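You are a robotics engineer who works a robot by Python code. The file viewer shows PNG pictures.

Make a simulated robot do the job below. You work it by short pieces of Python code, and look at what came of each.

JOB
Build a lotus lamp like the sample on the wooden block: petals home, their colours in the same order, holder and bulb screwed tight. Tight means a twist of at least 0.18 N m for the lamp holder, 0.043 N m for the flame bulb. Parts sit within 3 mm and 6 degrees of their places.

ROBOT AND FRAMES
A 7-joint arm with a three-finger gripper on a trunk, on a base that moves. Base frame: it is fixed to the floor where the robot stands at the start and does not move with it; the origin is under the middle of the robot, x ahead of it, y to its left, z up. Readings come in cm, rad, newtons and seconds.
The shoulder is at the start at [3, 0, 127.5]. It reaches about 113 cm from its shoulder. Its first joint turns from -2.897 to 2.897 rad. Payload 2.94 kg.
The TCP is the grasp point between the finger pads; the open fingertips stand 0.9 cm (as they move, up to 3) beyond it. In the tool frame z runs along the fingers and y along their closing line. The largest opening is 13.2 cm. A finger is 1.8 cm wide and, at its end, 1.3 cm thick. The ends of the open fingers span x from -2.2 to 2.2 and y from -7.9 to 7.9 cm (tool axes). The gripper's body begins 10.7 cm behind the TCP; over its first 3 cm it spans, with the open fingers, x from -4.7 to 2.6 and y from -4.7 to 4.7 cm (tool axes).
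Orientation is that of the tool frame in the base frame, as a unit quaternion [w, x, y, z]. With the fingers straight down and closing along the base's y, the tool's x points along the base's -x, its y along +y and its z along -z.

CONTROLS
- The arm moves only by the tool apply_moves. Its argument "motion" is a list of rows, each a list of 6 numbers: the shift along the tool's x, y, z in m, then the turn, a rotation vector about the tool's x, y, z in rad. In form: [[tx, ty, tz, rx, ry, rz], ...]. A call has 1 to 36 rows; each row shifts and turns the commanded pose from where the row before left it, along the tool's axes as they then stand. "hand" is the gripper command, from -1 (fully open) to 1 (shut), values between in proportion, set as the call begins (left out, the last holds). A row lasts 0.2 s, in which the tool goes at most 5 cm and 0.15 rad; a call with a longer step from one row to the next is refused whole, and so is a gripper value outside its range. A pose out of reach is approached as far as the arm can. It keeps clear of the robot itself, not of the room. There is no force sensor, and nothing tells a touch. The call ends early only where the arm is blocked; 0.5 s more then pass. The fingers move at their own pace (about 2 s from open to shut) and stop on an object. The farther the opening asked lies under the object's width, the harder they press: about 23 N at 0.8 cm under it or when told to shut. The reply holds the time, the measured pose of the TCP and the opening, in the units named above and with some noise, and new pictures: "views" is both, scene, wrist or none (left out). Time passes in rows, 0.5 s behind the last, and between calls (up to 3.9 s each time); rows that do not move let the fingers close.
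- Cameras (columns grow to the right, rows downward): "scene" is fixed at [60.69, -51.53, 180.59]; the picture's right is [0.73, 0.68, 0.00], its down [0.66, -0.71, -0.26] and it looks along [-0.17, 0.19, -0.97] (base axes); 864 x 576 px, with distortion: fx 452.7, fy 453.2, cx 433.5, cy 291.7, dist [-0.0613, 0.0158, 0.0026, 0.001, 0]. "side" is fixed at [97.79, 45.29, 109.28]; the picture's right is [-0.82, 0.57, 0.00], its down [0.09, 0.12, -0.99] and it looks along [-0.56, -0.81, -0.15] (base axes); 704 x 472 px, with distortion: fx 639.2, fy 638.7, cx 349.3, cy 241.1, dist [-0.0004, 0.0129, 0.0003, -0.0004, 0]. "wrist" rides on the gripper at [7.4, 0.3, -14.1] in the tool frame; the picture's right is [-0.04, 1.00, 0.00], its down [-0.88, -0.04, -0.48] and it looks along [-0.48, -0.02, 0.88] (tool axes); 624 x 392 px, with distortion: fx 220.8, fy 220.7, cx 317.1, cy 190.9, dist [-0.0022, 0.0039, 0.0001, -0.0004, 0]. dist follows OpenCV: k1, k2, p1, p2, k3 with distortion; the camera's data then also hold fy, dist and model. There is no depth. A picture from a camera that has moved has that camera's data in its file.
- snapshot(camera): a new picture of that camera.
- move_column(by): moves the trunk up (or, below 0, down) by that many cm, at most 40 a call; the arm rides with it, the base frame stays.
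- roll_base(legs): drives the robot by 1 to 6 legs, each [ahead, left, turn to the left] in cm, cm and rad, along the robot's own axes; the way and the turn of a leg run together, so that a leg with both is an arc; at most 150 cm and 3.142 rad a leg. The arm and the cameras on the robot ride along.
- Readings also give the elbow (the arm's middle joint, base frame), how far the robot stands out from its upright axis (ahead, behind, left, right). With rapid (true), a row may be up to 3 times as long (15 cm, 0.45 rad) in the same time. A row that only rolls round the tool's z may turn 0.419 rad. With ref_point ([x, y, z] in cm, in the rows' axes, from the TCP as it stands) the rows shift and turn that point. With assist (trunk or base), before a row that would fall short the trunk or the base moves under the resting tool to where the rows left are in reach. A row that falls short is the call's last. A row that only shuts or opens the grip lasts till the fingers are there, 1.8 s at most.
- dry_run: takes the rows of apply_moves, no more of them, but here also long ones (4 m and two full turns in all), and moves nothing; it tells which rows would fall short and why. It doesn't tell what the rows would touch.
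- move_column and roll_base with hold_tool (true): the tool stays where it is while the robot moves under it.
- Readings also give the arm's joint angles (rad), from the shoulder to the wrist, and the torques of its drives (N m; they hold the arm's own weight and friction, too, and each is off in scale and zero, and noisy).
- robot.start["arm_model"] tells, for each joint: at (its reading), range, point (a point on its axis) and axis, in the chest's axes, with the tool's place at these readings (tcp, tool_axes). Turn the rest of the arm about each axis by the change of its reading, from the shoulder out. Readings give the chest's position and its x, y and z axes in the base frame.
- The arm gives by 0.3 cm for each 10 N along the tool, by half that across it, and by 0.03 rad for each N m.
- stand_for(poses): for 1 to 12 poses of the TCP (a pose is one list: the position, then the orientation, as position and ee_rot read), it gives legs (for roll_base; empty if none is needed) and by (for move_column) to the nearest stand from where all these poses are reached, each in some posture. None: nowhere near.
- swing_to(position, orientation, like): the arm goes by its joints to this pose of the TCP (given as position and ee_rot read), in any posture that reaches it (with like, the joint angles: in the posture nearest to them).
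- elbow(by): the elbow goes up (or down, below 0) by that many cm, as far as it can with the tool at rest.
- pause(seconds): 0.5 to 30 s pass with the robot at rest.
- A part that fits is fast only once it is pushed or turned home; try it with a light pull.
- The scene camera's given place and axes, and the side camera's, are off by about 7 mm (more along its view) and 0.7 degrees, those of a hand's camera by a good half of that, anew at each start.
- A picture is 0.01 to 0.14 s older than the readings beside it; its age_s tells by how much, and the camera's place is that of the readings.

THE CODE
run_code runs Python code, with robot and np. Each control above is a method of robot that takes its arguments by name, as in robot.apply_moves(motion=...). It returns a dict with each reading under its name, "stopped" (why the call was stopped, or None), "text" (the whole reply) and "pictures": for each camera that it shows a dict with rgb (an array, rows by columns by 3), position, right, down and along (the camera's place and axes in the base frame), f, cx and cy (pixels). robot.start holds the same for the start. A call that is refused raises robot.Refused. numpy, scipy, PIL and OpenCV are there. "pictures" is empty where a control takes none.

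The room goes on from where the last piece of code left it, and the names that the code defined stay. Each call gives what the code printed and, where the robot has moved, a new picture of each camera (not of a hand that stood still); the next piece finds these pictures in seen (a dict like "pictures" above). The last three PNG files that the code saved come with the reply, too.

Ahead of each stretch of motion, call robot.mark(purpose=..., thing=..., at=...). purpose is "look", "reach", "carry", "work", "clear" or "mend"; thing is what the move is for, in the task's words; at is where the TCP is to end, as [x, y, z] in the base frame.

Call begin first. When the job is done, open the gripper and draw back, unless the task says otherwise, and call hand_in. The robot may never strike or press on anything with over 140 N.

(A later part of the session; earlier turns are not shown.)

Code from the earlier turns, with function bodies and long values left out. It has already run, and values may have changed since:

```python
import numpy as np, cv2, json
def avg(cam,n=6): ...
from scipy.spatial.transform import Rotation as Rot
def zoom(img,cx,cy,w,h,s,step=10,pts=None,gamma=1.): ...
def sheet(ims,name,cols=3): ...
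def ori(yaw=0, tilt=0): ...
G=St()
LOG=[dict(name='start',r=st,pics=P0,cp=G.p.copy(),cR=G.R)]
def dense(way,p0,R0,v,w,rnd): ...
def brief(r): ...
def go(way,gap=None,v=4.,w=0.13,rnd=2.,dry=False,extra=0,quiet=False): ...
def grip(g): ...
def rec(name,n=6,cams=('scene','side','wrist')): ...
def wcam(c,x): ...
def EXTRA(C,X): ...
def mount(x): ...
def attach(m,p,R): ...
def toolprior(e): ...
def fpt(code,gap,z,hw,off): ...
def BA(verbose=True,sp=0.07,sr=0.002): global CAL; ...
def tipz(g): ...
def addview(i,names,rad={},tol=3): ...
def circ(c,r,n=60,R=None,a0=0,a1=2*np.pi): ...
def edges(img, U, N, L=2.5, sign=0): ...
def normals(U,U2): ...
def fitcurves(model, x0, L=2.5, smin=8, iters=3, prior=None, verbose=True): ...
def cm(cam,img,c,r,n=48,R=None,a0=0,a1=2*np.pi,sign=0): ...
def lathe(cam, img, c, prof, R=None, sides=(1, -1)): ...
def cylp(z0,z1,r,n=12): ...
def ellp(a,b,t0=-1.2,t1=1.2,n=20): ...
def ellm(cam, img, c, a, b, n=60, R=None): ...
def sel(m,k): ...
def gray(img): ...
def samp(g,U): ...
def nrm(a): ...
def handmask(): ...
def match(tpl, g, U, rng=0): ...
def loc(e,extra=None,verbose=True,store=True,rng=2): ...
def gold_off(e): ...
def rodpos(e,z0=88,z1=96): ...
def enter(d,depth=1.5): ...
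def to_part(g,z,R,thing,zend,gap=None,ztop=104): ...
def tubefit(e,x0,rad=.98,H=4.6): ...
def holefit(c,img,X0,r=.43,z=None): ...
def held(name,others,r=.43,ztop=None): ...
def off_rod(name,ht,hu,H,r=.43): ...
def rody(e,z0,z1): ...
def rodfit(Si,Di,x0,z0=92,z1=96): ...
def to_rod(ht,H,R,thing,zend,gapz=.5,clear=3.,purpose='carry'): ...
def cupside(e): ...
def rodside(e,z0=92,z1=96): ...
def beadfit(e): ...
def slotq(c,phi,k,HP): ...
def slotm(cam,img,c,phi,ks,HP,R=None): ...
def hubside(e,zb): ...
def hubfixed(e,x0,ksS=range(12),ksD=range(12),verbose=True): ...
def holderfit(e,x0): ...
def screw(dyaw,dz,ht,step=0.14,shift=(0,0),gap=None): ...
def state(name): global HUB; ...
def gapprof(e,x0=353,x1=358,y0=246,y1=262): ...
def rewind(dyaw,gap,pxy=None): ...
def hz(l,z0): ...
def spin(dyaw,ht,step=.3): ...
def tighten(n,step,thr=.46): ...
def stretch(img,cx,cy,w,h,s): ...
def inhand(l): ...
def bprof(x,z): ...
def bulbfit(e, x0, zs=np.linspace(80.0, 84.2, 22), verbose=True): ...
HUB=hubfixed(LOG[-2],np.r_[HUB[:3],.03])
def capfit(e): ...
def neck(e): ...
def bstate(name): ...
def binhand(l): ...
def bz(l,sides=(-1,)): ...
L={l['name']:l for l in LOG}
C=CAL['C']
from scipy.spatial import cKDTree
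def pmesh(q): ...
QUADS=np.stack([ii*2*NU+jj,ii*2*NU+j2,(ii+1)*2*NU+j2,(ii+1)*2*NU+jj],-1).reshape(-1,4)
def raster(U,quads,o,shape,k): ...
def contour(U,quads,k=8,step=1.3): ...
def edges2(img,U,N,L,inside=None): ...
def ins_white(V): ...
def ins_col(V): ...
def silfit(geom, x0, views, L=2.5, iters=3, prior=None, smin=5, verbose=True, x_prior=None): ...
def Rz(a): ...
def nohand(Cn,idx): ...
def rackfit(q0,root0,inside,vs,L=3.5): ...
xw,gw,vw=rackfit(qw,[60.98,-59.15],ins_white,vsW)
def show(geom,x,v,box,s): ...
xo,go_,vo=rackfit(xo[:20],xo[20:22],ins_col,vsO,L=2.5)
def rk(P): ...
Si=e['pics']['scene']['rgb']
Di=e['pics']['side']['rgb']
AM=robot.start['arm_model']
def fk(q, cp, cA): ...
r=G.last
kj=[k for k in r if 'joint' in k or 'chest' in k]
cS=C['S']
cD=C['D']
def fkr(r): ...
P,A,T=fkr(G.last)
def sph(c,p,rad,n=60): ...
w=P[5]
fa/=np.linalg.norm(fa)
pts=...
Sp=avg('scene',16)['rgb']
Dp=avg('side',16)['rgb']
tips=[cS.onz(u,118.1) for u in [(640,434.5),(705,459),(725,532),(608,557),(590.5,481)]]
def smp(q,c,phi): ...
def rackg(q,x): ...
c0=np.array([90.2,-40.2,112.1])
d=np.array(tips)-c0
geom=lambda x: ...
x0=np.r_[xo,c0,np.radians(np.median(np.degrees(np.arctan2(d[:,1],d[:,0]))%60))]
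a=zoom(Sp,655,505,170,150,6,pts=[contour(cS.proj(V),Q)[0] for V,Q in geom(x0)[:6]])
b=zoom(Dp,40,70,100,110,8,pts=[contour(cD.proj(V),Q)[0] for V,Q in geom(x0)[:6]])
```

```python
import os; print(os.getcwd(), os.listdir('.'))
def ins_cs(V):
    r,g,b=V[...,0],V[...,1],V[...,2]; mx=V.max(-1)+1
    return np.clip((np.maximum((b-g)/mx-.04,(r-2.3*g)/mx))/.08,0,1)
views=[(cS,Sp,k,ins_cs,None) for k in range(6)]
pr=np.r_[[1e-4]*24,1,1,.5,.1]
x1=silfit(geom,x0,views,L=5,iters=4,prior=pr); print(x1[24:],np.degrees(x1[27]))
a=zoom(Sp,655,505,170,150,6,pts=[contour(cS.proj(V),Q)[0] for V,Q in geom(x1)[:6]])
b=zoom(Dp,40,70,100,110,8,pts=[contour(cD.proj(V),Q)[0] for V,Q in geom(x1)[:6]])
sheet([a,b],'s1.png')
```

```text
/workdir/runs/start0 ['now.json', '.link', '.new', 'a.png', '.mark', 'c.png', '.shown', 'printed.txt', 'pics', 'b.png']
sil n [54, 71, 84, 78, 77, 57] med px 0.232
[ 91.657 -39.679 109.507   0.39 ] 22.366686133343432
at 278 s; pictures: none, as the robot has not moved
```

View /workdir/runs/start0/s1.png

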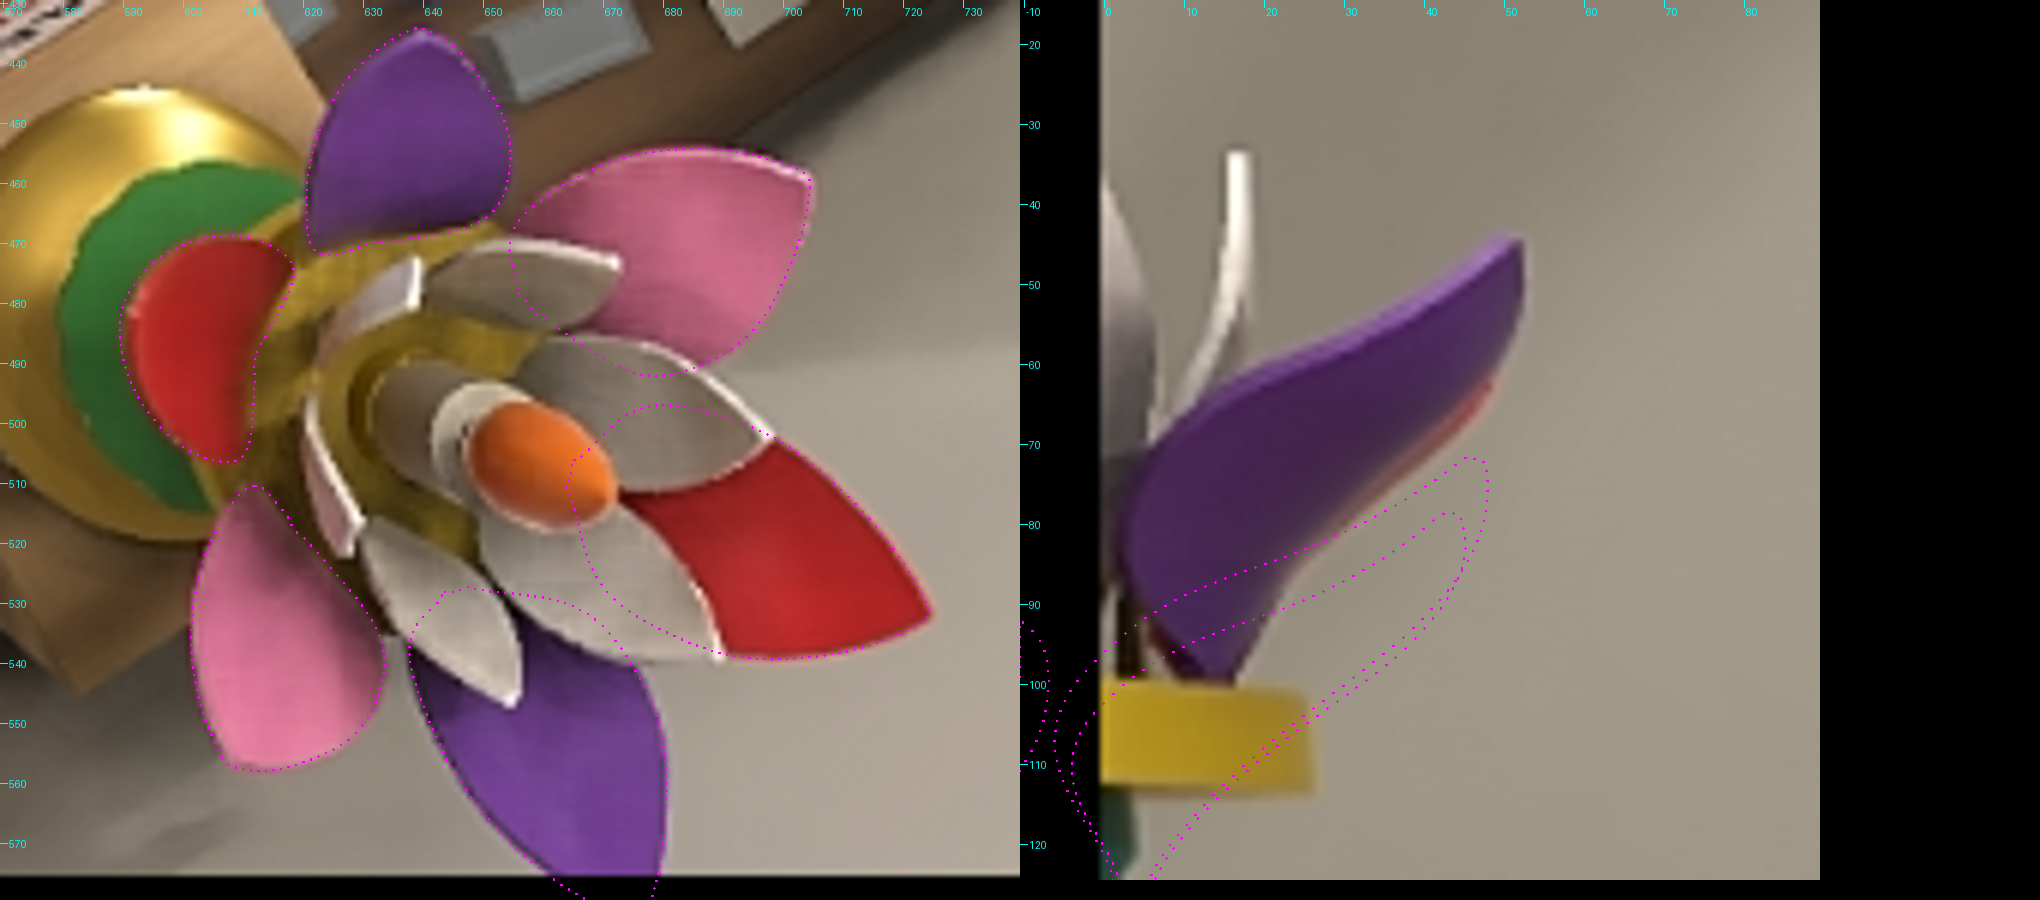

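```python
def Ry(a): return Rot.from_rotvec([0,a,0])
def rackg(q,x,tilt=0,dz=0):
    V=Ry(tilt).apply(pmesh(q).reshape(-1,3)); R=Rz(x[2]); t=R.apply([0,1,0]); W_=R.apply(V)
    return [(np.array([x[0],x[1],79.1+dz])+t*x[3]*k+W_,QUADS) for k in range(6)]
geom=lambda x:smp(x[:20],x[24:27],x[27])+rackg(x[:20],x[20:24],x[28],x[29])
# start: rotate the rack shape back by 4.5 deg
q=xo[:20].copy(); nz=np.c_[np.r_[0,q[:4]],q[4:9]]; th=np.radians(4.5); nz=nz@np.array([[np.cos(th),np.sin(th)],[-np.sin(th),np.cos(th)]]); q[:4]=nz[1:,0]; q[4:9]=nz[:,1]; q[19]=.2
zs=112.6; cxy=cS.onz(cS.proj(x1[24:27]),zs)
x2=np.r_[q,xo[20:],cxy,x1[27],th,0]
kp=lambda Cn,idx:(Cn[:,1]<98)&((Cn[:,1]<60)|(Cn[:,1]>84)|(Cn[:,0]<25))&(Cn[:,0]>5)
print([cD.proj(V).mean(0).round() for V,Q in geom(x2)[:6]])
vS=[(cS,Sp,k,ins_cs,None) for k in range(6)]+[(cD,Dp,2,ins_cs,kp)]
vR=[(cS,Sp,6+k,ins_col,None) for k in range(6)]+[(cD,Dp,11,ins_col,lambda Cn,idx:Cn[:,1]>0)]
x3=silfit(geom,x2,vS,L=4,iters=4,prior=np.r_[[1e-4]*24,1,1,.5,.1,1e-4,1e-4]); print(x3[24:])
pr=np.r_[[.6]*9,[.3]*8,.2,.1,.05,.3,.3,.02,.05,.5,.5,.5,.05,.1,.15]; pr[4]=.05
x4=silfit(geom,x3,vS+vR,L=2.5,iters=4,prior=pr); print(x4.round(3), np.degrees(x4[28]))
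gm=geom(x4)
a=zoom(Sp,655,505,170,150,5,pts=[contour(cS.proj(V),Q)[0] for V,Q in gm[:6]])
b=zoom(Dp,40,75,90,100,8,pts=[contour(cD.proj(V),Q)[0] for V,Q in gm[2:4]]+[(cD.proj(circ(x4[24:27],4.99,80)),(0,255,0))])
c_=zoom(Sp,500,440,190,130,5,pts=[contour(cS.proj(V),Q)[0] for V,Q in gm[6:]])
d_=zoom(Dp,110,335,90,120,6.5,pts=[contour(cD.proj(V),Q)[0] for V,Q in gm[6:]])
sheet([a,b,c_,d_],'s2.png',2)
```

```text
[array([-87.,  64.]), array([-27.,  64.]), array([31., 70.]), array([30., 75.]), array([-21.,  75.]), array([-79.,  70.])]
sil n [53, 70, 84, 78, 75, 57, 6] med px 0.247
[ 90.725 -40.015 111.25    0.39    0.079   0.   ]
sil n 926 med px 0.156
[  0.372   1.631   4.545   5.048   0.066   2.208   3.404   3.738   6.387   0.131   0.698   1.78    2.457   2.474   1.953   1.178   0.169   0.161
   0.056   0.165  67.841 -61.198  -0.31    6.774  90.92  -39.955 110.829   0.39    0.058  -0.208] 3.318430349287401
at 278 s; pictures: s2.png
```

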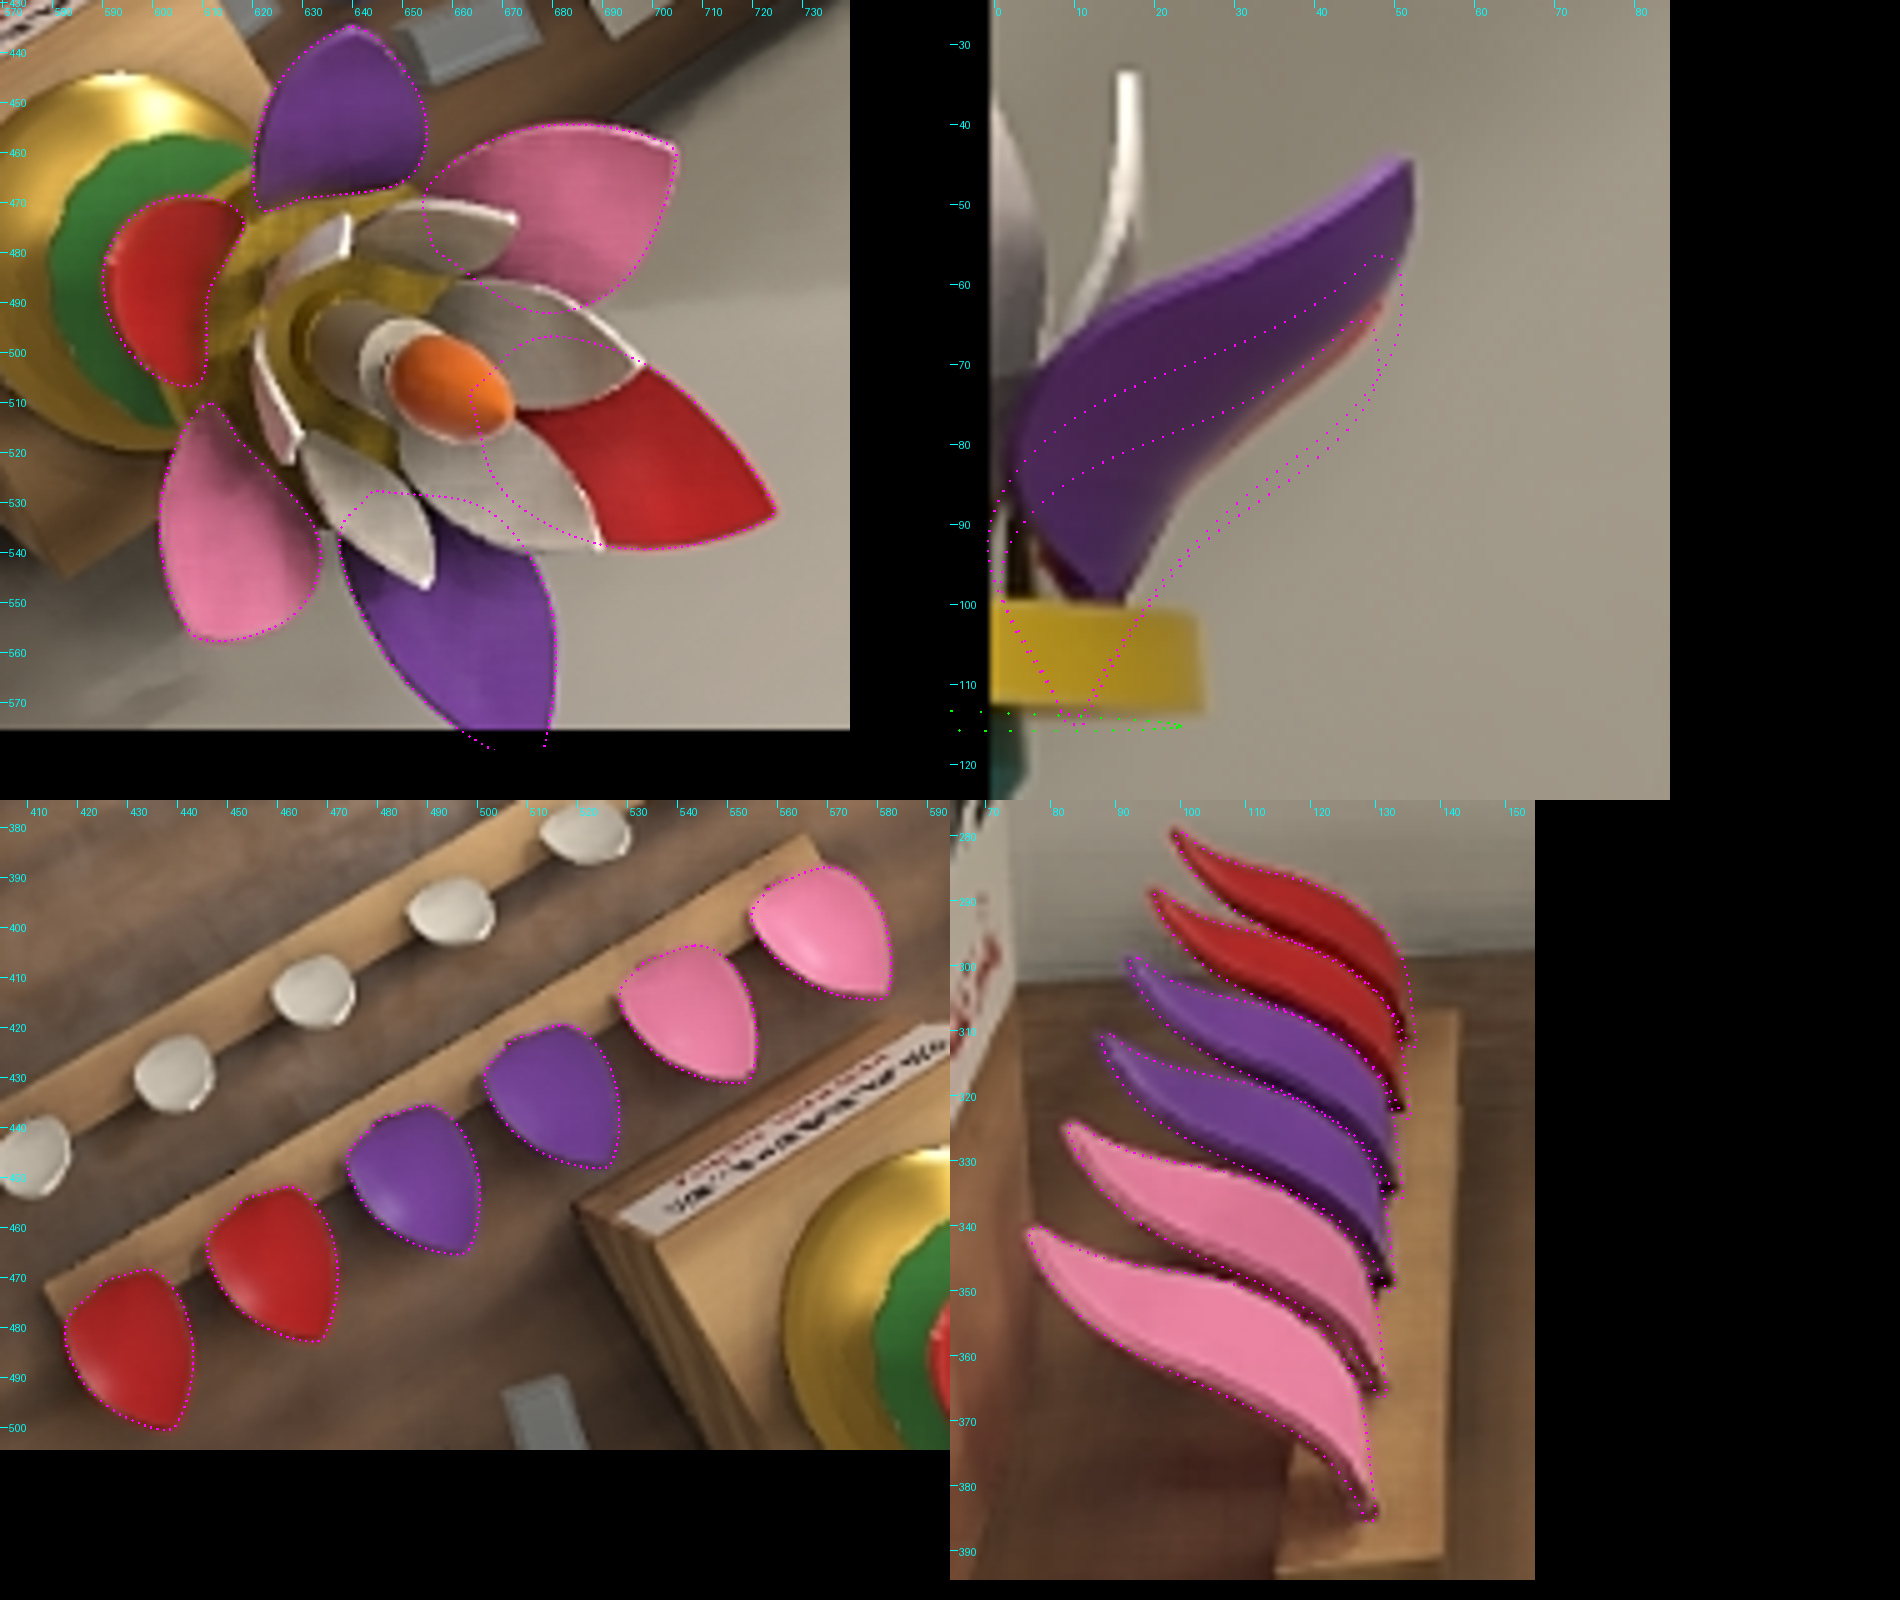

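```python
x5=x4.copy(); zs=112.55; x5[24:27]=cS.onz(cS.proj(x4[24:27]),zs); x5[:4]*=.95
for it in range(2):
    pr=np.r_[[.6]*9,[.3]*8,.2,.1,.05,.3,.3,.02,.05,.5,.5,.002,.05,.1,.15]; pr[4]=.05
    x5=silfit(geom,x5,vS+vR,L=3,iters=3,prior=pr); print(x5.round(3), np.degrees(x5[28]))
gm=geom(x5)
a=zoom(Sp,655,505,170,150,5,pts=[contour(cS.proj(V),Q)[0] for V,Q in gm[:6]])
b=zoom(Dp,40,75,90,100,8,pts=[contour(cD.proj(V),Q)[0] for V,Q in gm[2:4]]+[(cD.proj(circ(x5[24:27],4.99,80)),(0,255,0))])
c_=zoom(Sp,500,440,190,130,5,pts=[contour(cS.proj(V),Q)[0] for V,Q in gm[6:]])
d_=zoom(Dp,110,335,90,120,6.5,pts=[contour(cD.proj(V),Q)[0] for V,Q in gm[6:]])
sheet([a,b,c_,d_],'s2.png',2)
```

```text
sil n 987 med px 0.179
[ -0.056   2.132   3.915   4.801  -0.018   1.729   3.517   3.302   6.053   0.755   0.867   1.795   2.426   2.422   1.966   1.301   0.273   0.128
   0.08    0.185  67.965 -61.247  -0.309   6.776  90.232 -40.219 112.55    0.39    0.081   0.087] 4.619515648357811
sil n 995 med px 0.181
[ -0.133   2.344   3.752   4.799  -0.078   1.84    3.556   3.282   6.03    0.251   0.833   1.823   2.433   2.419   1.98    1.33    0.287   0.097
   0.091   0.186  67.966 -61.243  -0.31    6.775  90.232 -40.221 112.55    0.39    0.079   0.08 ] 4.546429092792931
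at 278 s; pictures: s2.png
```

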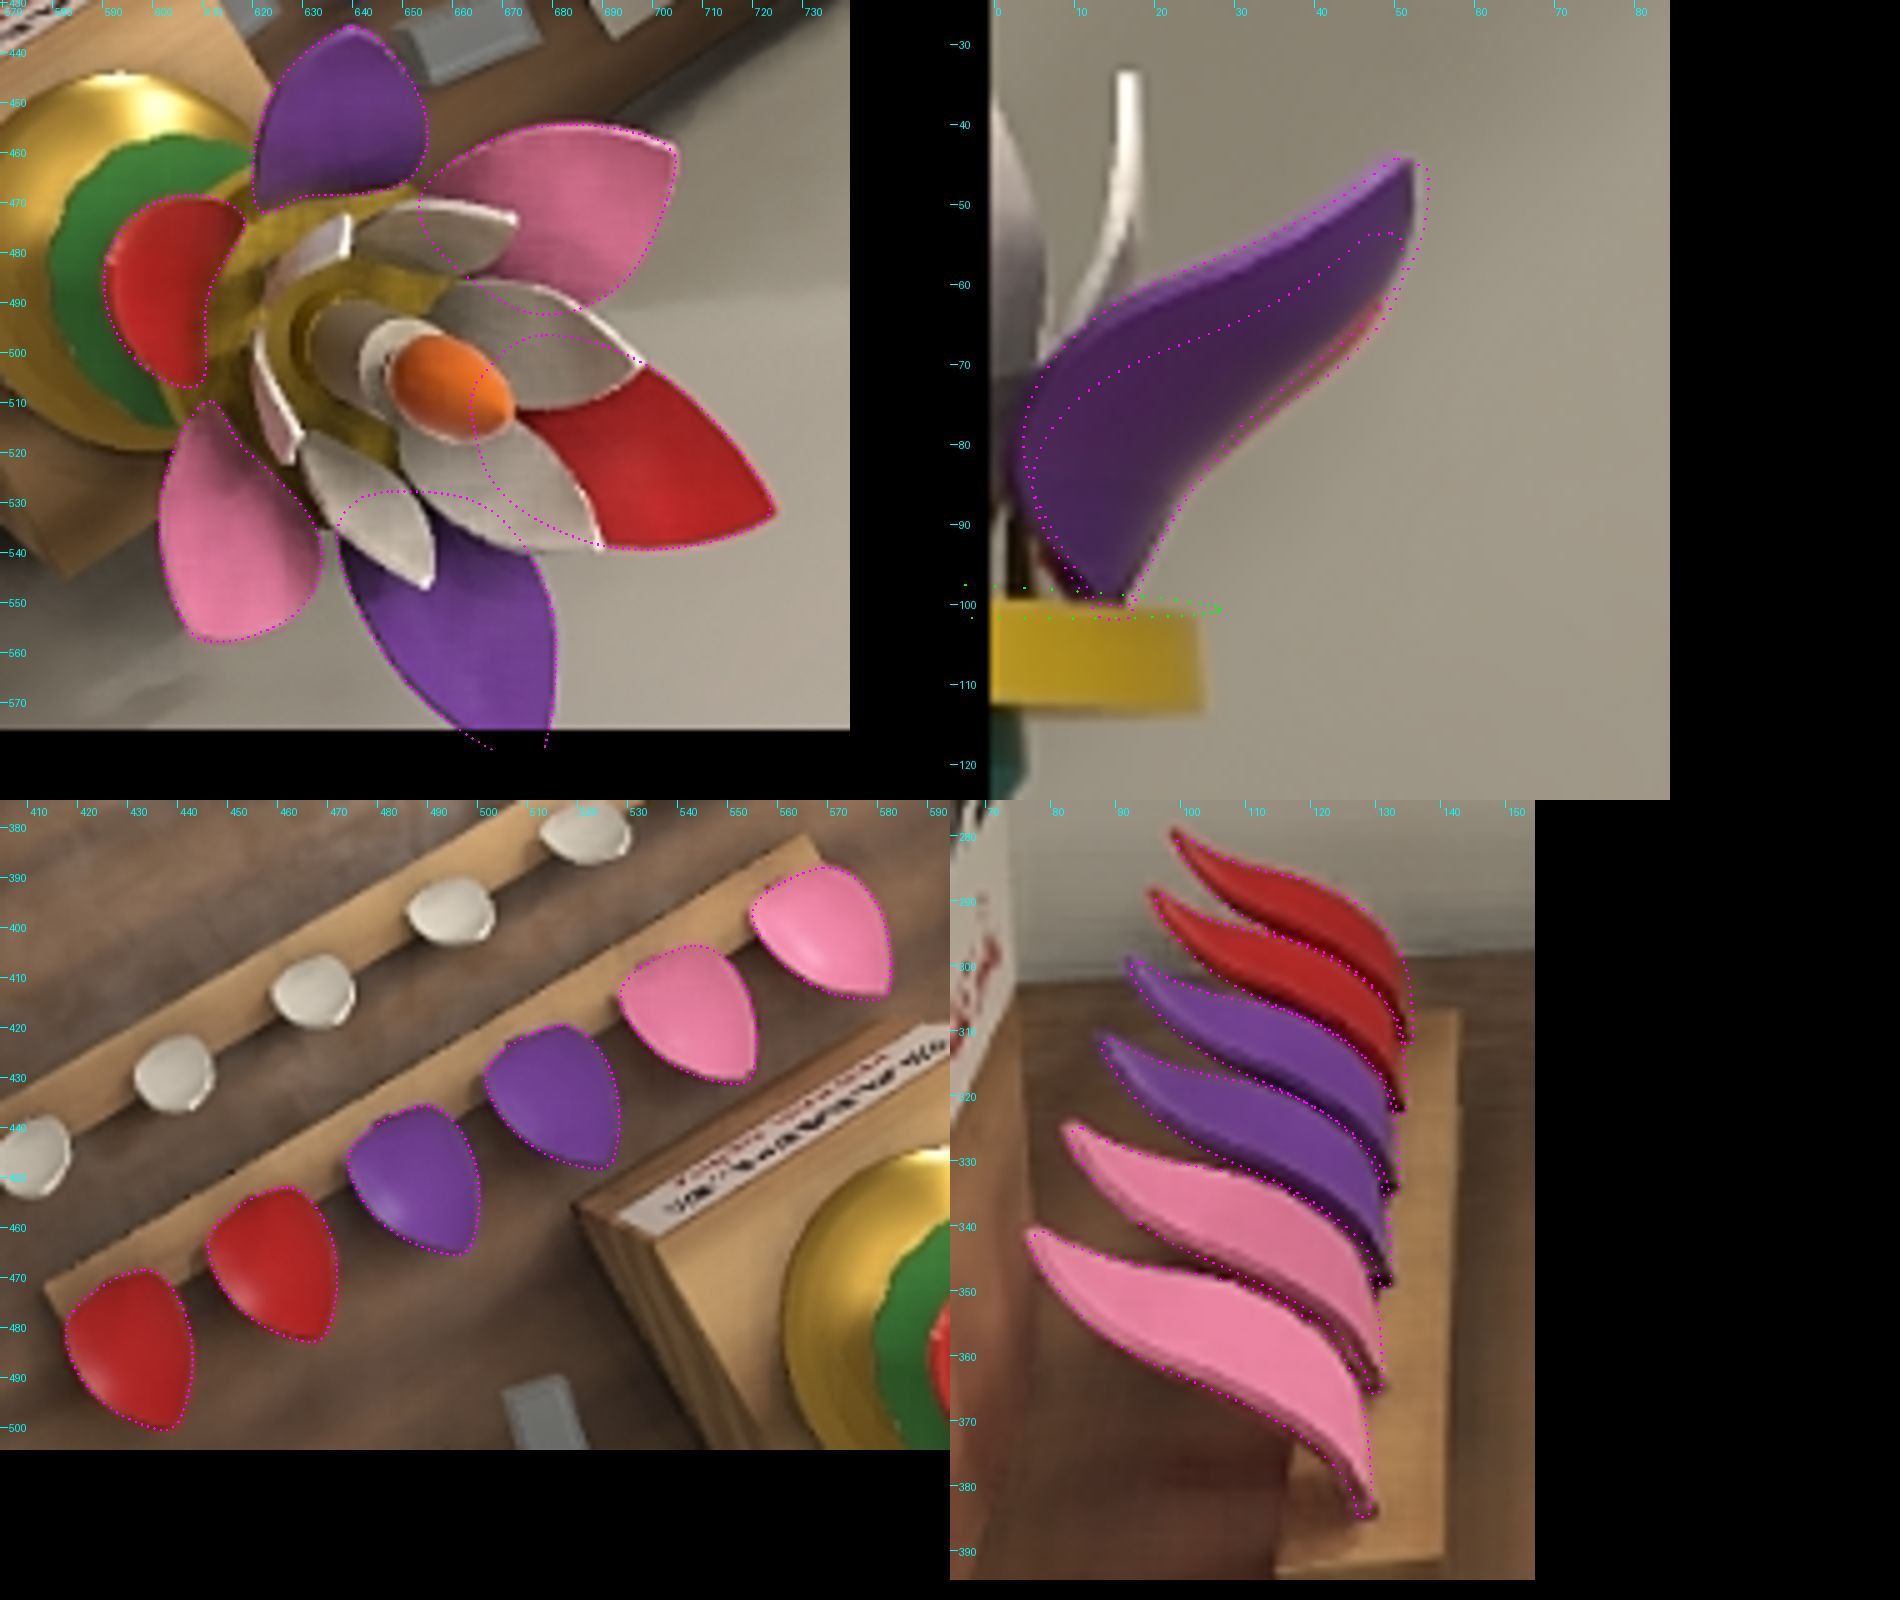

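```python
import copy
def shifted(c,dx,dy):
    c=copy.copy(c); R=Rot.from_rotvec(c.R[1]*(-dx/640)+c.R[0]*(dy/640)); c.R=c.R@R.as_matrix().T; return c
print(shifted(cD,1,2).proj(x5[24:27])-cD.proj(x5[24:27]))
vS2=[(cS,Sp,k,ins_cs,None) for k in range(6)]+[(lambda x:shifted(cD,x[30],x[31]),Dp,2,ins_cs,kp)]
vR2=[(cS,Sp,6+k,ins_col,None) for k in range(6)]+[(lambda x:shifted(cD,x[32],x[33]),Dp,11,ins_col,None)]
x6=np.r_[x5,-1.6,0.3,0,0]
pr=np.r_[[.6]*9,[.3]*8,.2,.1,.05,.3,.3,.02,.05,.5,.5,.2,.05,.1,.15,2,1,1,1]; pr[4]=.05; pr[9]=.05; x6[9]=.4; x6[4]=0
x6=silfit(geom,x6,vS2+vR2,L=2.5,iters=4,prior=pr); print(x6.round(3), np.degrees(x6[28]))
qc=x6[:20].copy(); M_=pmesh(qc); E_=(M_[:,0]+M_[:,-1])/2; Mid_=(M_[:,4]+M_[:,13])/2
nb=Rz(np.pi/3).apply(E_+[4.18,0,0])-[4.18,0,0]
for i in range(0,48,2): print(i,'mid',Mid_[i,[0,2]].round(2),'edge',E_[i].round(2),'neighbour edge',nb[i].round(2))
gm=geom(x6)
b=zoom(Dp,40,75,90,100,8,pts=[contour(shifted(cD,*x6[30:32]).proj(V),Q)[0] for V,Q in gm[2:4]]+[(shifted(cD,*x6[30:32]).proj(circ(x6[24:27],4.99,80)),(0,255,0))])
d_=zoom(Dp,110,355,70,80,10,pts=[contour(shifted(cD,*x6[32:34]).proj(V),Q)[0] for V,Q in gm[10:]])
sheet([b,d_],'s2.png',2)
```

```text
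[1.602 2.228]
sil n 995 med px 0.146
[  0.293   1.725   4.083   4.922  -0.022   2.435   3.138   3.754   6.299   0.222   1.034   1.923   2.433   2.456   1.979   1.206   0.13    0.017
   0.103   0.232  67.92  -61.234  -0.307   6.774  90.67  -40.052 111.488   0.39    0.065  -0.041   1.184  -6.844  -0.675   0.429] 3.724498734021664
0 mid [ 0.   -0.02] edge [-0.01 -0.22 -0.02] neighbour edge [-1.9   3.5  -0.02]
2 mid [0.06 0.38] edge [ 0.01 -0.67  0.39] neighbour edge [-1.51  3.29  0.39]
4 mid [0.15 0.74] edge [ 0.02 -1.08  0.78] neighbour edge [-1.15  3.09  0.78]
6 mid [0.26 1.08] edge [ 0.04 -1.44  1.16] neighbour edge [-0.82  2.93  1.16]
8 mid [0.39 1.38] edge [ 0.08 -1.75  1.53] neighbour edge [-0.54  2.82  1.53]
10 mid [0.55 1.66] edge [ 0.17 -1.99  1.89] neighbour edge [-0.28  2.78  1.89]
12 mid [0.72 1.91] edge [ 0.31 -2.17  2.22] neighbour edge [-0.06  2.8   2.22]
14 mid [0.92 2.15] edge [ 0.48 -2.29  2.53] neighbour edge [0.14 2.89 2.53]
16 mid [1.13 2.37] edge [ 0.69 -2.38  2.82] neighbour edge [0.32 3.03 2.82]
18 mid [1.36 2.58] edge [ 0.93 -2.44  3.07] neighbour edge [0.49 3.21 3.07]
20 mid [1.6  2.78] edge [ 1.18 -2.48  3.31] neighbour edge [0.65 3.41 3.31]
22 mid [1.85 2.97] edge [ 1.45 -2.5   3.52] neighbour edge [0.8  3.62 3.52]
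24 mid [2.12 3.16] edge [ 1.72 -2.49  3.72] neighbour edge [0.93 3.86 3.72]
26 mid [2.39 3.36] edge [ 2.   -2.46  3.9 ] neighbour edge [1.05 4.12 3.9 ]
28 mid [2.66 3.55] edge [ 2.29 -2.4   4.07] neighbour edge [1.14 4.4  4.07]
30 mid [2.94 3.76] edge [ 2.59 -2.31  4.23] neighbour edge [1.21 4.7  4.23]
32 mid [3.22 3.97] edge [ 2.88 -2.19  4.38] neighbour edge [1.25 5.02 4.38]
34 mid [3.49 4.2 ] edge [ 3.18 -2.05  4.55] neighbour edge [1.27 5.35 4.55]
36 mid [3.76 4.45] edge [ 3.48 -1.87  4.72] neighbour edge [1.27 5.7  4.72]
38 mid [4.01 4.72] edge [ 3.78 -1.65  4.92] neighbour edge [1.23 6.07 4.92]
40 mid [4.25 5.01] edge [ 4.07 -1.4   5.15] neighbour edge [1.16 6.44 5.15]
42 mid [4.47 5.34] edge [ 4.35 -1.11  5.41] neighbour edge [1.04 6.84 5.41]
44 mid [4.67 5.69] edge [ 4.61 -0.76  5.73] neighbour edge [0.87 7.23 5.73]
46 mid [4.85 6.09] edge [ 4.83 -0.36  6.09] neighbour edge [0.63 7.62 6.09]
at 278 s; pictures: s2.png
```

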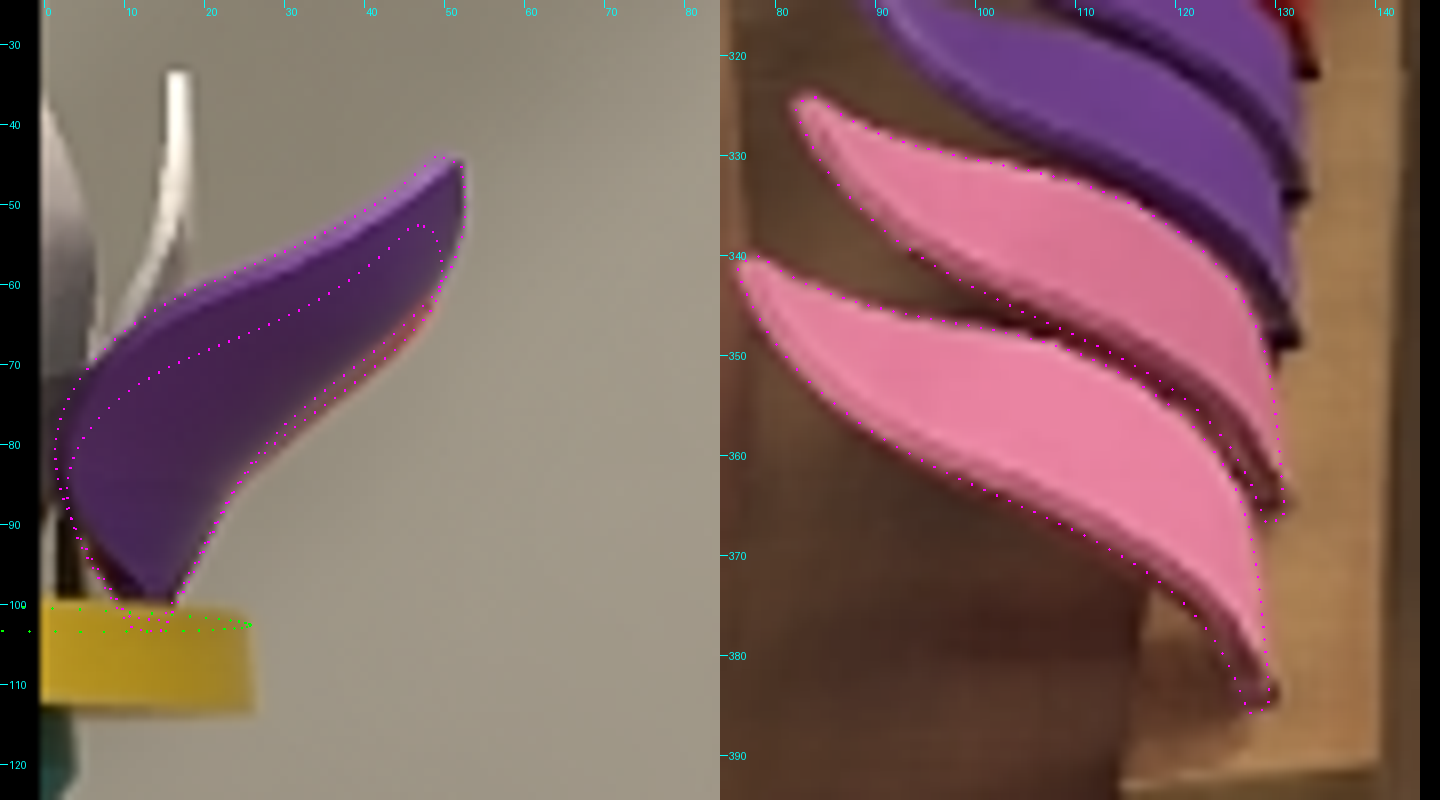

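```python
qc=x5[:20].copy(); qc[9]=.4; RK=x5[20:24].copy(); RT=x5[28]
nR=np.array([np.cos(RK[2]),np.sin(RK[2]),0]); tR=np.array([-nR[1],nR[0],0]); O0=np.array([RK[0],RK[1],0]); ez=np.array([0,0,1.])
def rootc(k): return O0+tR*RK[3]*k+ez*79.1
def rootw(k): return np.array([xw[20],xw[21],79.1])+Rz(xw[22]).apply([0,1,0])*xw[23]*k
SC=x5[24:27]
env={}
env['sample']=np.vstack([V for V,Q in smp(qc,SC,x5[27])]+[circ(SC-ez*dz,r_,60) for dz,r_ in [(0,5),(1.5,5),(11.6,4.7),(16.5,6),(17.5,6.4),(-7.6,5),(-10,1)]])
nn,tt,zz=np.meshgrid([7.1,9],np.linspace(19,34.8,33),np.linspace(78,95,35)); env['block']=O0+nn.reshape(-1,1)*nR+tt.reshape(-1,1)*tR+zz.reshape(-1,1)*ez
for k,(V,Q) in enumerate(rackg(qc,RK,RT,0.05)): env['c%d'%k]=V
for k in range(6): env['w%d'%k]=rootw(k)+Rz(xw[22]).apply(pmesh(xw[:20]).reshape(-1,3))
def lampenv():
    c=np.array(HUB[:3]); env['lamp']=np.vstack([circ(c+ez*dz,r_,60) for dz,r_ in [(0,5),(0,4),(0,3),(0,2),(-1.5,5),(1.2,1.5),(2.5,1.4),(3.5,1.4),(4.4,1.4),(5.5,1.1),(6.5,1.23),(7.5,1.1),(8.5,.7),(9.3,.3),(9.85,.05),(-11.6,4.7)]])
lampenv()
def boxd(P,lo,hi):
    d=np.maximum(np.array(lo)-P,P-np.array(hi)); return np.linalg.norm(np.maximum(d,0),axis=1)+np.minimum(d.max(1),0)
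def segd(P,a,b):
    a=np.array(a,float);v=np.array(b)-a; t=np.clip((P-a)@v/(v@v),0,1); return np.linalg.norm(P-a-t[:,None]*v,axis=1)
SH=np.array([9.4,-16.7,127.7])
def handd(Pw,p,R,g):
    P=R.inv().apply(Pw-p); h=g/2; z=tipz(g); o={}
    def fing(x0,x1,s):
        Q=P*[1,s,1]; d=[boxd(Q,[x0,h,z-9],[x1,h+1.3,z]),boxd(Q,[x0,min(h,2.2),-10.7],[x1,max(h+1.8,3.8),z-8])]
        for zk in (2.9,5.5,8.2):
            rr=np.hypot(Q[:,1]-h-1.15,Q[:,2]-z+zk)-.7; xx=np.maximum(x0-Q[:,0],Q[:,0]-x1); d.append(np.hypot(np.maximum(rr,0),np.maximum(xx,0))+np.minimum(np.maximum(rr,xx),0))
        return np.min(d,0)
    o['single']=fing(-.9,.9,-1); o['pair']=np.minimum(fing(-2.2,-.4,1),fing(.4,2.2,1))
    o['body']=np.minimum(boxd(P,[-2.6,-4.7,-17.3],[2.6,4.7,-10.7]),boxd(P,[-4.9,-1.8,-15.5],[-2.6,1.8,-11.2]))
    o['cam']=segd(P,[3,0,-16],[8.5,.35,-15.3])-2.3
    o['wrist']=np.minimum(segd(P,[0,0,-18],[0,0,-24])-3.4,np.linalg.norm(P-[0,0,-26.8],axis=1)-4.3)
    w=p+R.apply([0,0,-26.8]); u=(SH-w)*[1,1,0]; u/=np.linalg.norm(u)
    o['forearm']=np.min([segd(Pw,w+4*(u*np.cos(a)+ez*np.sin(a)),w+30*(u*np.cos(a)+ez*np.sin(a)))-4.2 for a in (.7,1.15)],0)
    return o
def clear(poses,g,skip=(),held=None,lim=2.5):
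    best={}
    for i,(p,R) in enumerate(poses):
        for n,Pw in env.items():
            if n in skip or np.linalg.norm(Pw.mean(0)[:2]-p[:2])>35: continue
            o=handd(Pw,p,R,g)
            if held is not None: o['held']=cKDTree(p+R.apply(held)).query(Pw)[0]
            for k,d in o.items():
                if d.min()<best.get((n,k),(lim,))[0]: best[n,k]=(d.min(),i)
    print('clear:',', '.join('%s/%s %.2f@%d'%(n,k,d,i) for (n,k),(d,i) in sorted(best.items(),key=lambda t:t[1][0])) or 'all > %g'%lim)
yawR=np.degrees(RK[2])
def gpose(k,nc=1.8,z0=2.55,dy=0): return rootc(k)+nR*nc+ez*(z0+3),ori(yawR-dy)
for k in range(5,-1,-1):
    p,R=gpose(k,1.8 if k>3 else 2.35 if k>1 else 3.15,dy=0 if k>1 else 7); print(k,p.round(2),end=' ')
    clear([(p+ez*z,R) for z in (0,1,2,3)],5.45,skip=['c%d'%j for j in range(k+1,6)],lim=3)
p,R=gpose(5); ph=p+ez*3.2
way=[(ph-nR*7+tR*3+ez*6,ori(yawR-10)),(ph-nR*1.5+ez*.6,R),(ph,R,1.5)]
clear(dense(way,np.array([67.5,-25,111]),ori(-120),4,.14,2),5.45,lim=4)
```

```text
5 [ 80.01 -29.53  84.65] clear: c5/single 0.25@0, c5/pair 0.26@0, c4/single 0.27@0, block/body 0.94@0, sample/wrist 2.73@3, sample/forearm 2.95@3
4 [ 77.94 -35.98  84.65] clear: c4/single 0.25@0, c4/pair 0.26@0, c3/single 0.27@0, block/body 0.94@0, sample/wrist 1.51@3, sample/body 1.88@0, sample/forearm 2.27@3
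3 [ 76.4  -42.6   84.65] clear: c3/pair 0.25@0, c3/single 0.25@0, c2/single 0.27@0, block/body 0.85@0, sample/wrist 2.18@3, block/pair 2.55@0, sample/body 2.62@0, sample/forearm 2.81@3
2 [ 74.34 -49.05  84.65] clear: c2/pair 0.25@0, c2/single 0.25@0, c1/single 0.27@0, block/body 2.30@0, block/pair 2.70@0
1 [ 73.03 -55.75  84.65] clear: c1/single 0.13@0, c0/single 0.39@0, c1/pair 0.41@0
0 [ 70.97 -62.2   84.65] clear: c0/single 0.13@0, c0/pair 0.41@0
clear: c5/pair 1.58@16, c5/single 1.73@16, c4/single 1.74@16, w5/single 2.52@13, sample/wrist 2.64@16, sample/forearm 2.94@16, block/pair 3.35@16, w5/pair 3.96@14
at 278 s; pictures: none, as the robot has not moved
```

```python
robot.mark(purpose='clear',thing='flame bulb',at=[61.5,-8,111])
grip(5.45)
go([(np.array([60.37,-6.0,109.3]),ori(-150),2.5),(np.array([61.5,-8,111.]),ori(-120))],rnd=1.5)
e=rec('bulb_free',4); loc(e); print(hubfixed(e,HUB))
robot.mark(purpose='reach',thing='pink petal',at=[80,-29.5,84.7])
r0=G.last
r=robot.roll_base(legs=[[6,-17,0]]); print(r['text']); G.last=r
```

```text
t 279.5 pos [60.02, -5.94, 103.71] err [-0.348  0.062  0.51 ] rot [-0.001 -0.006 -0.007] gap 5.47 
t 281.4 pos [61.23, -7.97, 111.44] err [-0.27  0.03  0.44] rot [ 0.003  0.002 -0.004] gap 5.47 
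loc n 7 med 0.25 true [ 61.309  -7.939 111.409] true-cmd [-0.191  0.061  0.409] [ 0.002  0.    -0.014] dprior [ 0.067 -0.019 -0.019]
fit [60.337 -6.025 95.268  0.026] n 233 med px 0.1273574347407898
[60.337 -6.025 95.268  0.026]
time: 283.4
position: [67.53, -24.77, 111.47]
ee_rot: [-0.002, 0.866, 0.5, -0.001]
finger_gap: 5.47
joint angles: [0.14, 0.304, 0.426, 1.567, 0.003, 0.843, 1.951]
joint torques: [-1.0, -26.75, -21.52, -11.36, -0.15, 0.07, 0.23]
elbow: [33.66, -20.11, 162.92]
trunk travel left (down, up): [-34.1, 19.9]
robot x, y, heading: [6.21, -16.62, -0.003]
stands out: [67.6, 29.2, 27.2, 27.2]
chest position: [6.92, -16.82, 127.6]
chest axes: [[1.0, 0.0005, -0.0054], [-0.0005, 1.0, 0.0004], [0.0054, -0.0004, 1.0]]
at 283 s; pictures: scene, wrist, side
```

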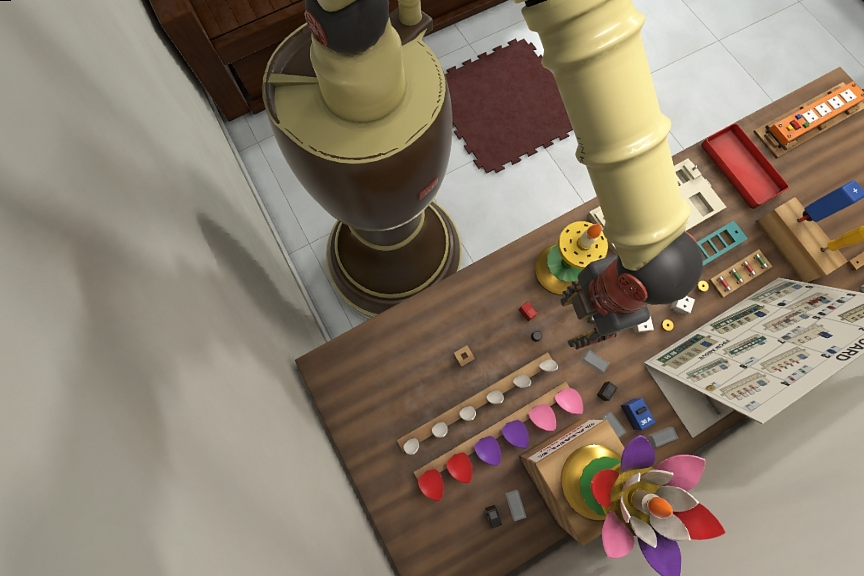

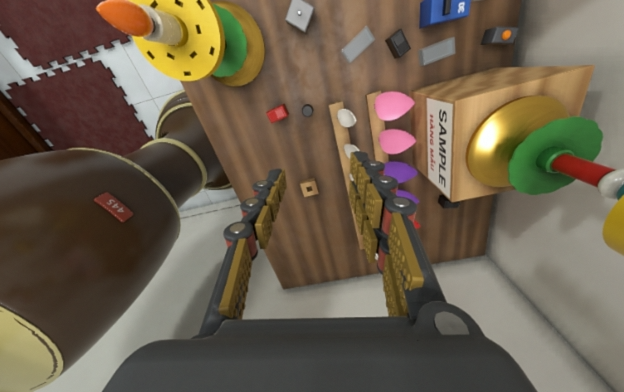

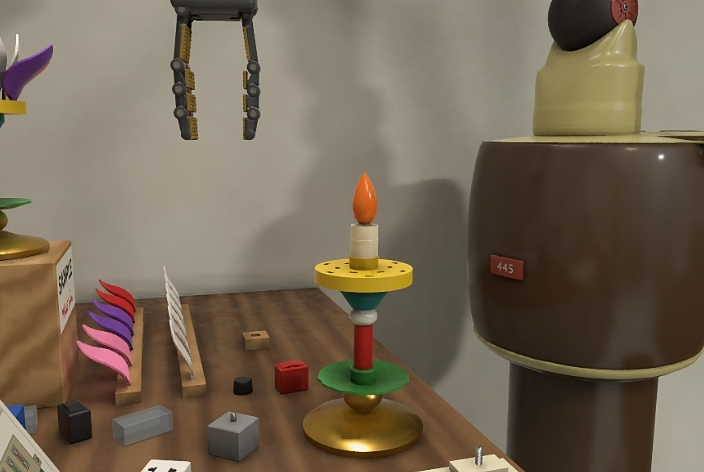

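```python
HUB=np.array([60.337,-6.025,95.268,0.026])
G.p=G.p+[6.26,-16.82,0]; G.R=Rot.from_euler('z',-0.0005)*G.R
e=rec('rolled',6); loc(e)
p,R=gpose(5); ph=p+ez*3.4+[.15,-.05,-.35]
way=[(ph-nR*7+tR*3+ez*6,ori(yawR-10)),(ph-nR*1.5+ez*.6,R),(ph,R,1.5)]
ps=go(way,w=.14,dry=True); clear(ps,5.45,lim=3)
go(way,w=.14)
e=rec('p1_pre',6); loc(e)
```

```text
loc n 4 med 0.34 true [ 67.535 -24.739 111.403] true-cmd [-0.225  0.081  0.403] [0.004 0.002 0.002] dprior [ 0.016  0.047 -0.022]
17 every row is in reach
clear: c5/pair 1.46@16, c5/single 1.56@16, c4/single 1.57@16, w5/single 2.59@13, sample/wrist 2.60@16, sample/forearm 2.81@16
t 287.3 pos [79.78, -29.19, 88.2] err [-0.379  0.389  0.5  ] rot [ 0.001  0.006 -0.001] gap 5.47 
few landmarks 0
at 287 s; pictures: scene, wrist, side
```

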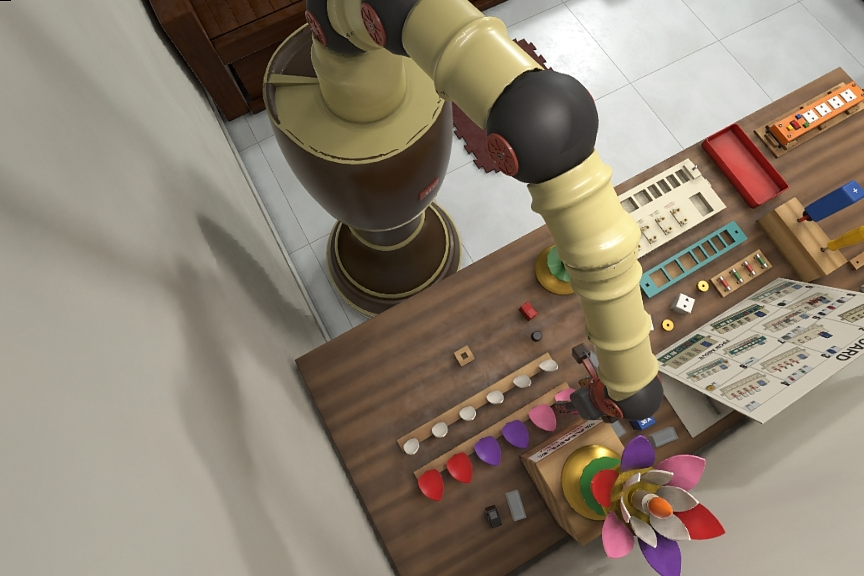

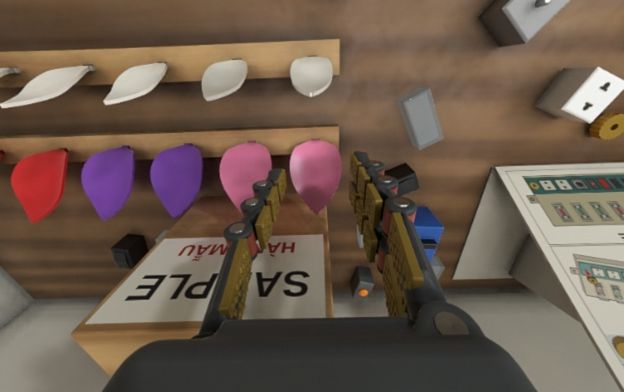

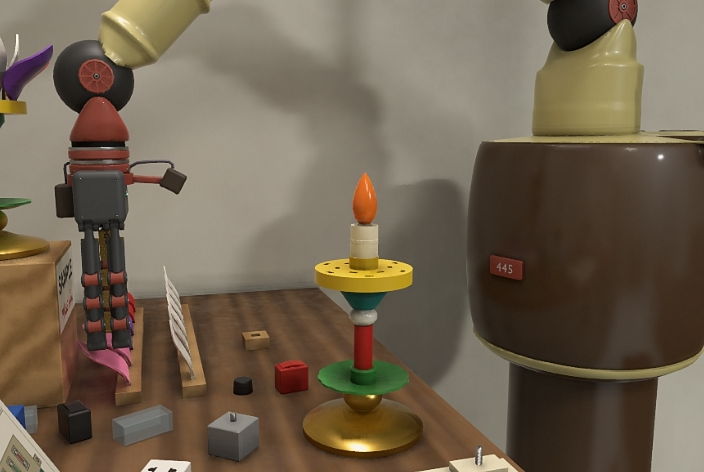

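```python
e=LOG[-1]; Wi=e['pics']['wrist']['rgb']; Di=e['pics']['side']['rgb']
p0,R0=toolprior(e); print(p0,(R0*e['cR'].inv()).as_rotvec())
M=C['M']; cw=attach(M,p0,R0)
def boxe(lo,hi,n=12):
    lo=np.array(lo,float);hi=np.array(hi,float);o=[]
    for ax in range(3):
        for a in(0,1):
            for b in(0,1):
                P=np.zeros((n,3));P[:,ax]=np.linspace(lo[ax],hi[ax],n);P[:,(ax+1)%3]=(lo,hi)[a][(ax+1)%3];P[:,(ax+2)%3]=(lo,hi)[b][(ax+2)%3];o.append(P)
    return np.vstack(o)
BL=boxe([7.1,19,77.7],[22.6,34.8,95],25); BL=O0+BL[:,:1]*nR+BL[:,1:2]*tR+BL[:,2:]*ez
hb=p0+R0.apply(np.vstack([boxe([-2.6,-4.7,-17.3],[2.6,4.7,-10.7]),boxe([-4.9,-1.8,-15.5],[-2.6,1.8,-11.2])]))
a=zoom(Di,100,280,200,280,3.5,step=20,pts=[(cD.proj(BL),(0,255,0)),cD.proj(hb)])
b=zoom(Wi,250,200,260,300,3.3,step=20,pts=[contour(cw.proj(V),Q)[0] for V,Q in rackg(qc,RK,RT,.05)[2:]]+[(cw.proj(BL[BL@nR-O0@nR<7.2]),(0,255,0))]+[contour(cw.proj(env['w%d'%k]),QUADS)[0] for k in (3,4,5)])
sheet([a,b],'s1.png'); zoom(Wi,300,175,130,100,9).save('s2.png')
```

```text
[ 79.794 -29.21   88.185] [0.002 0.006 0.001]
at 287 s; pictures: s1.png, s2.png
```

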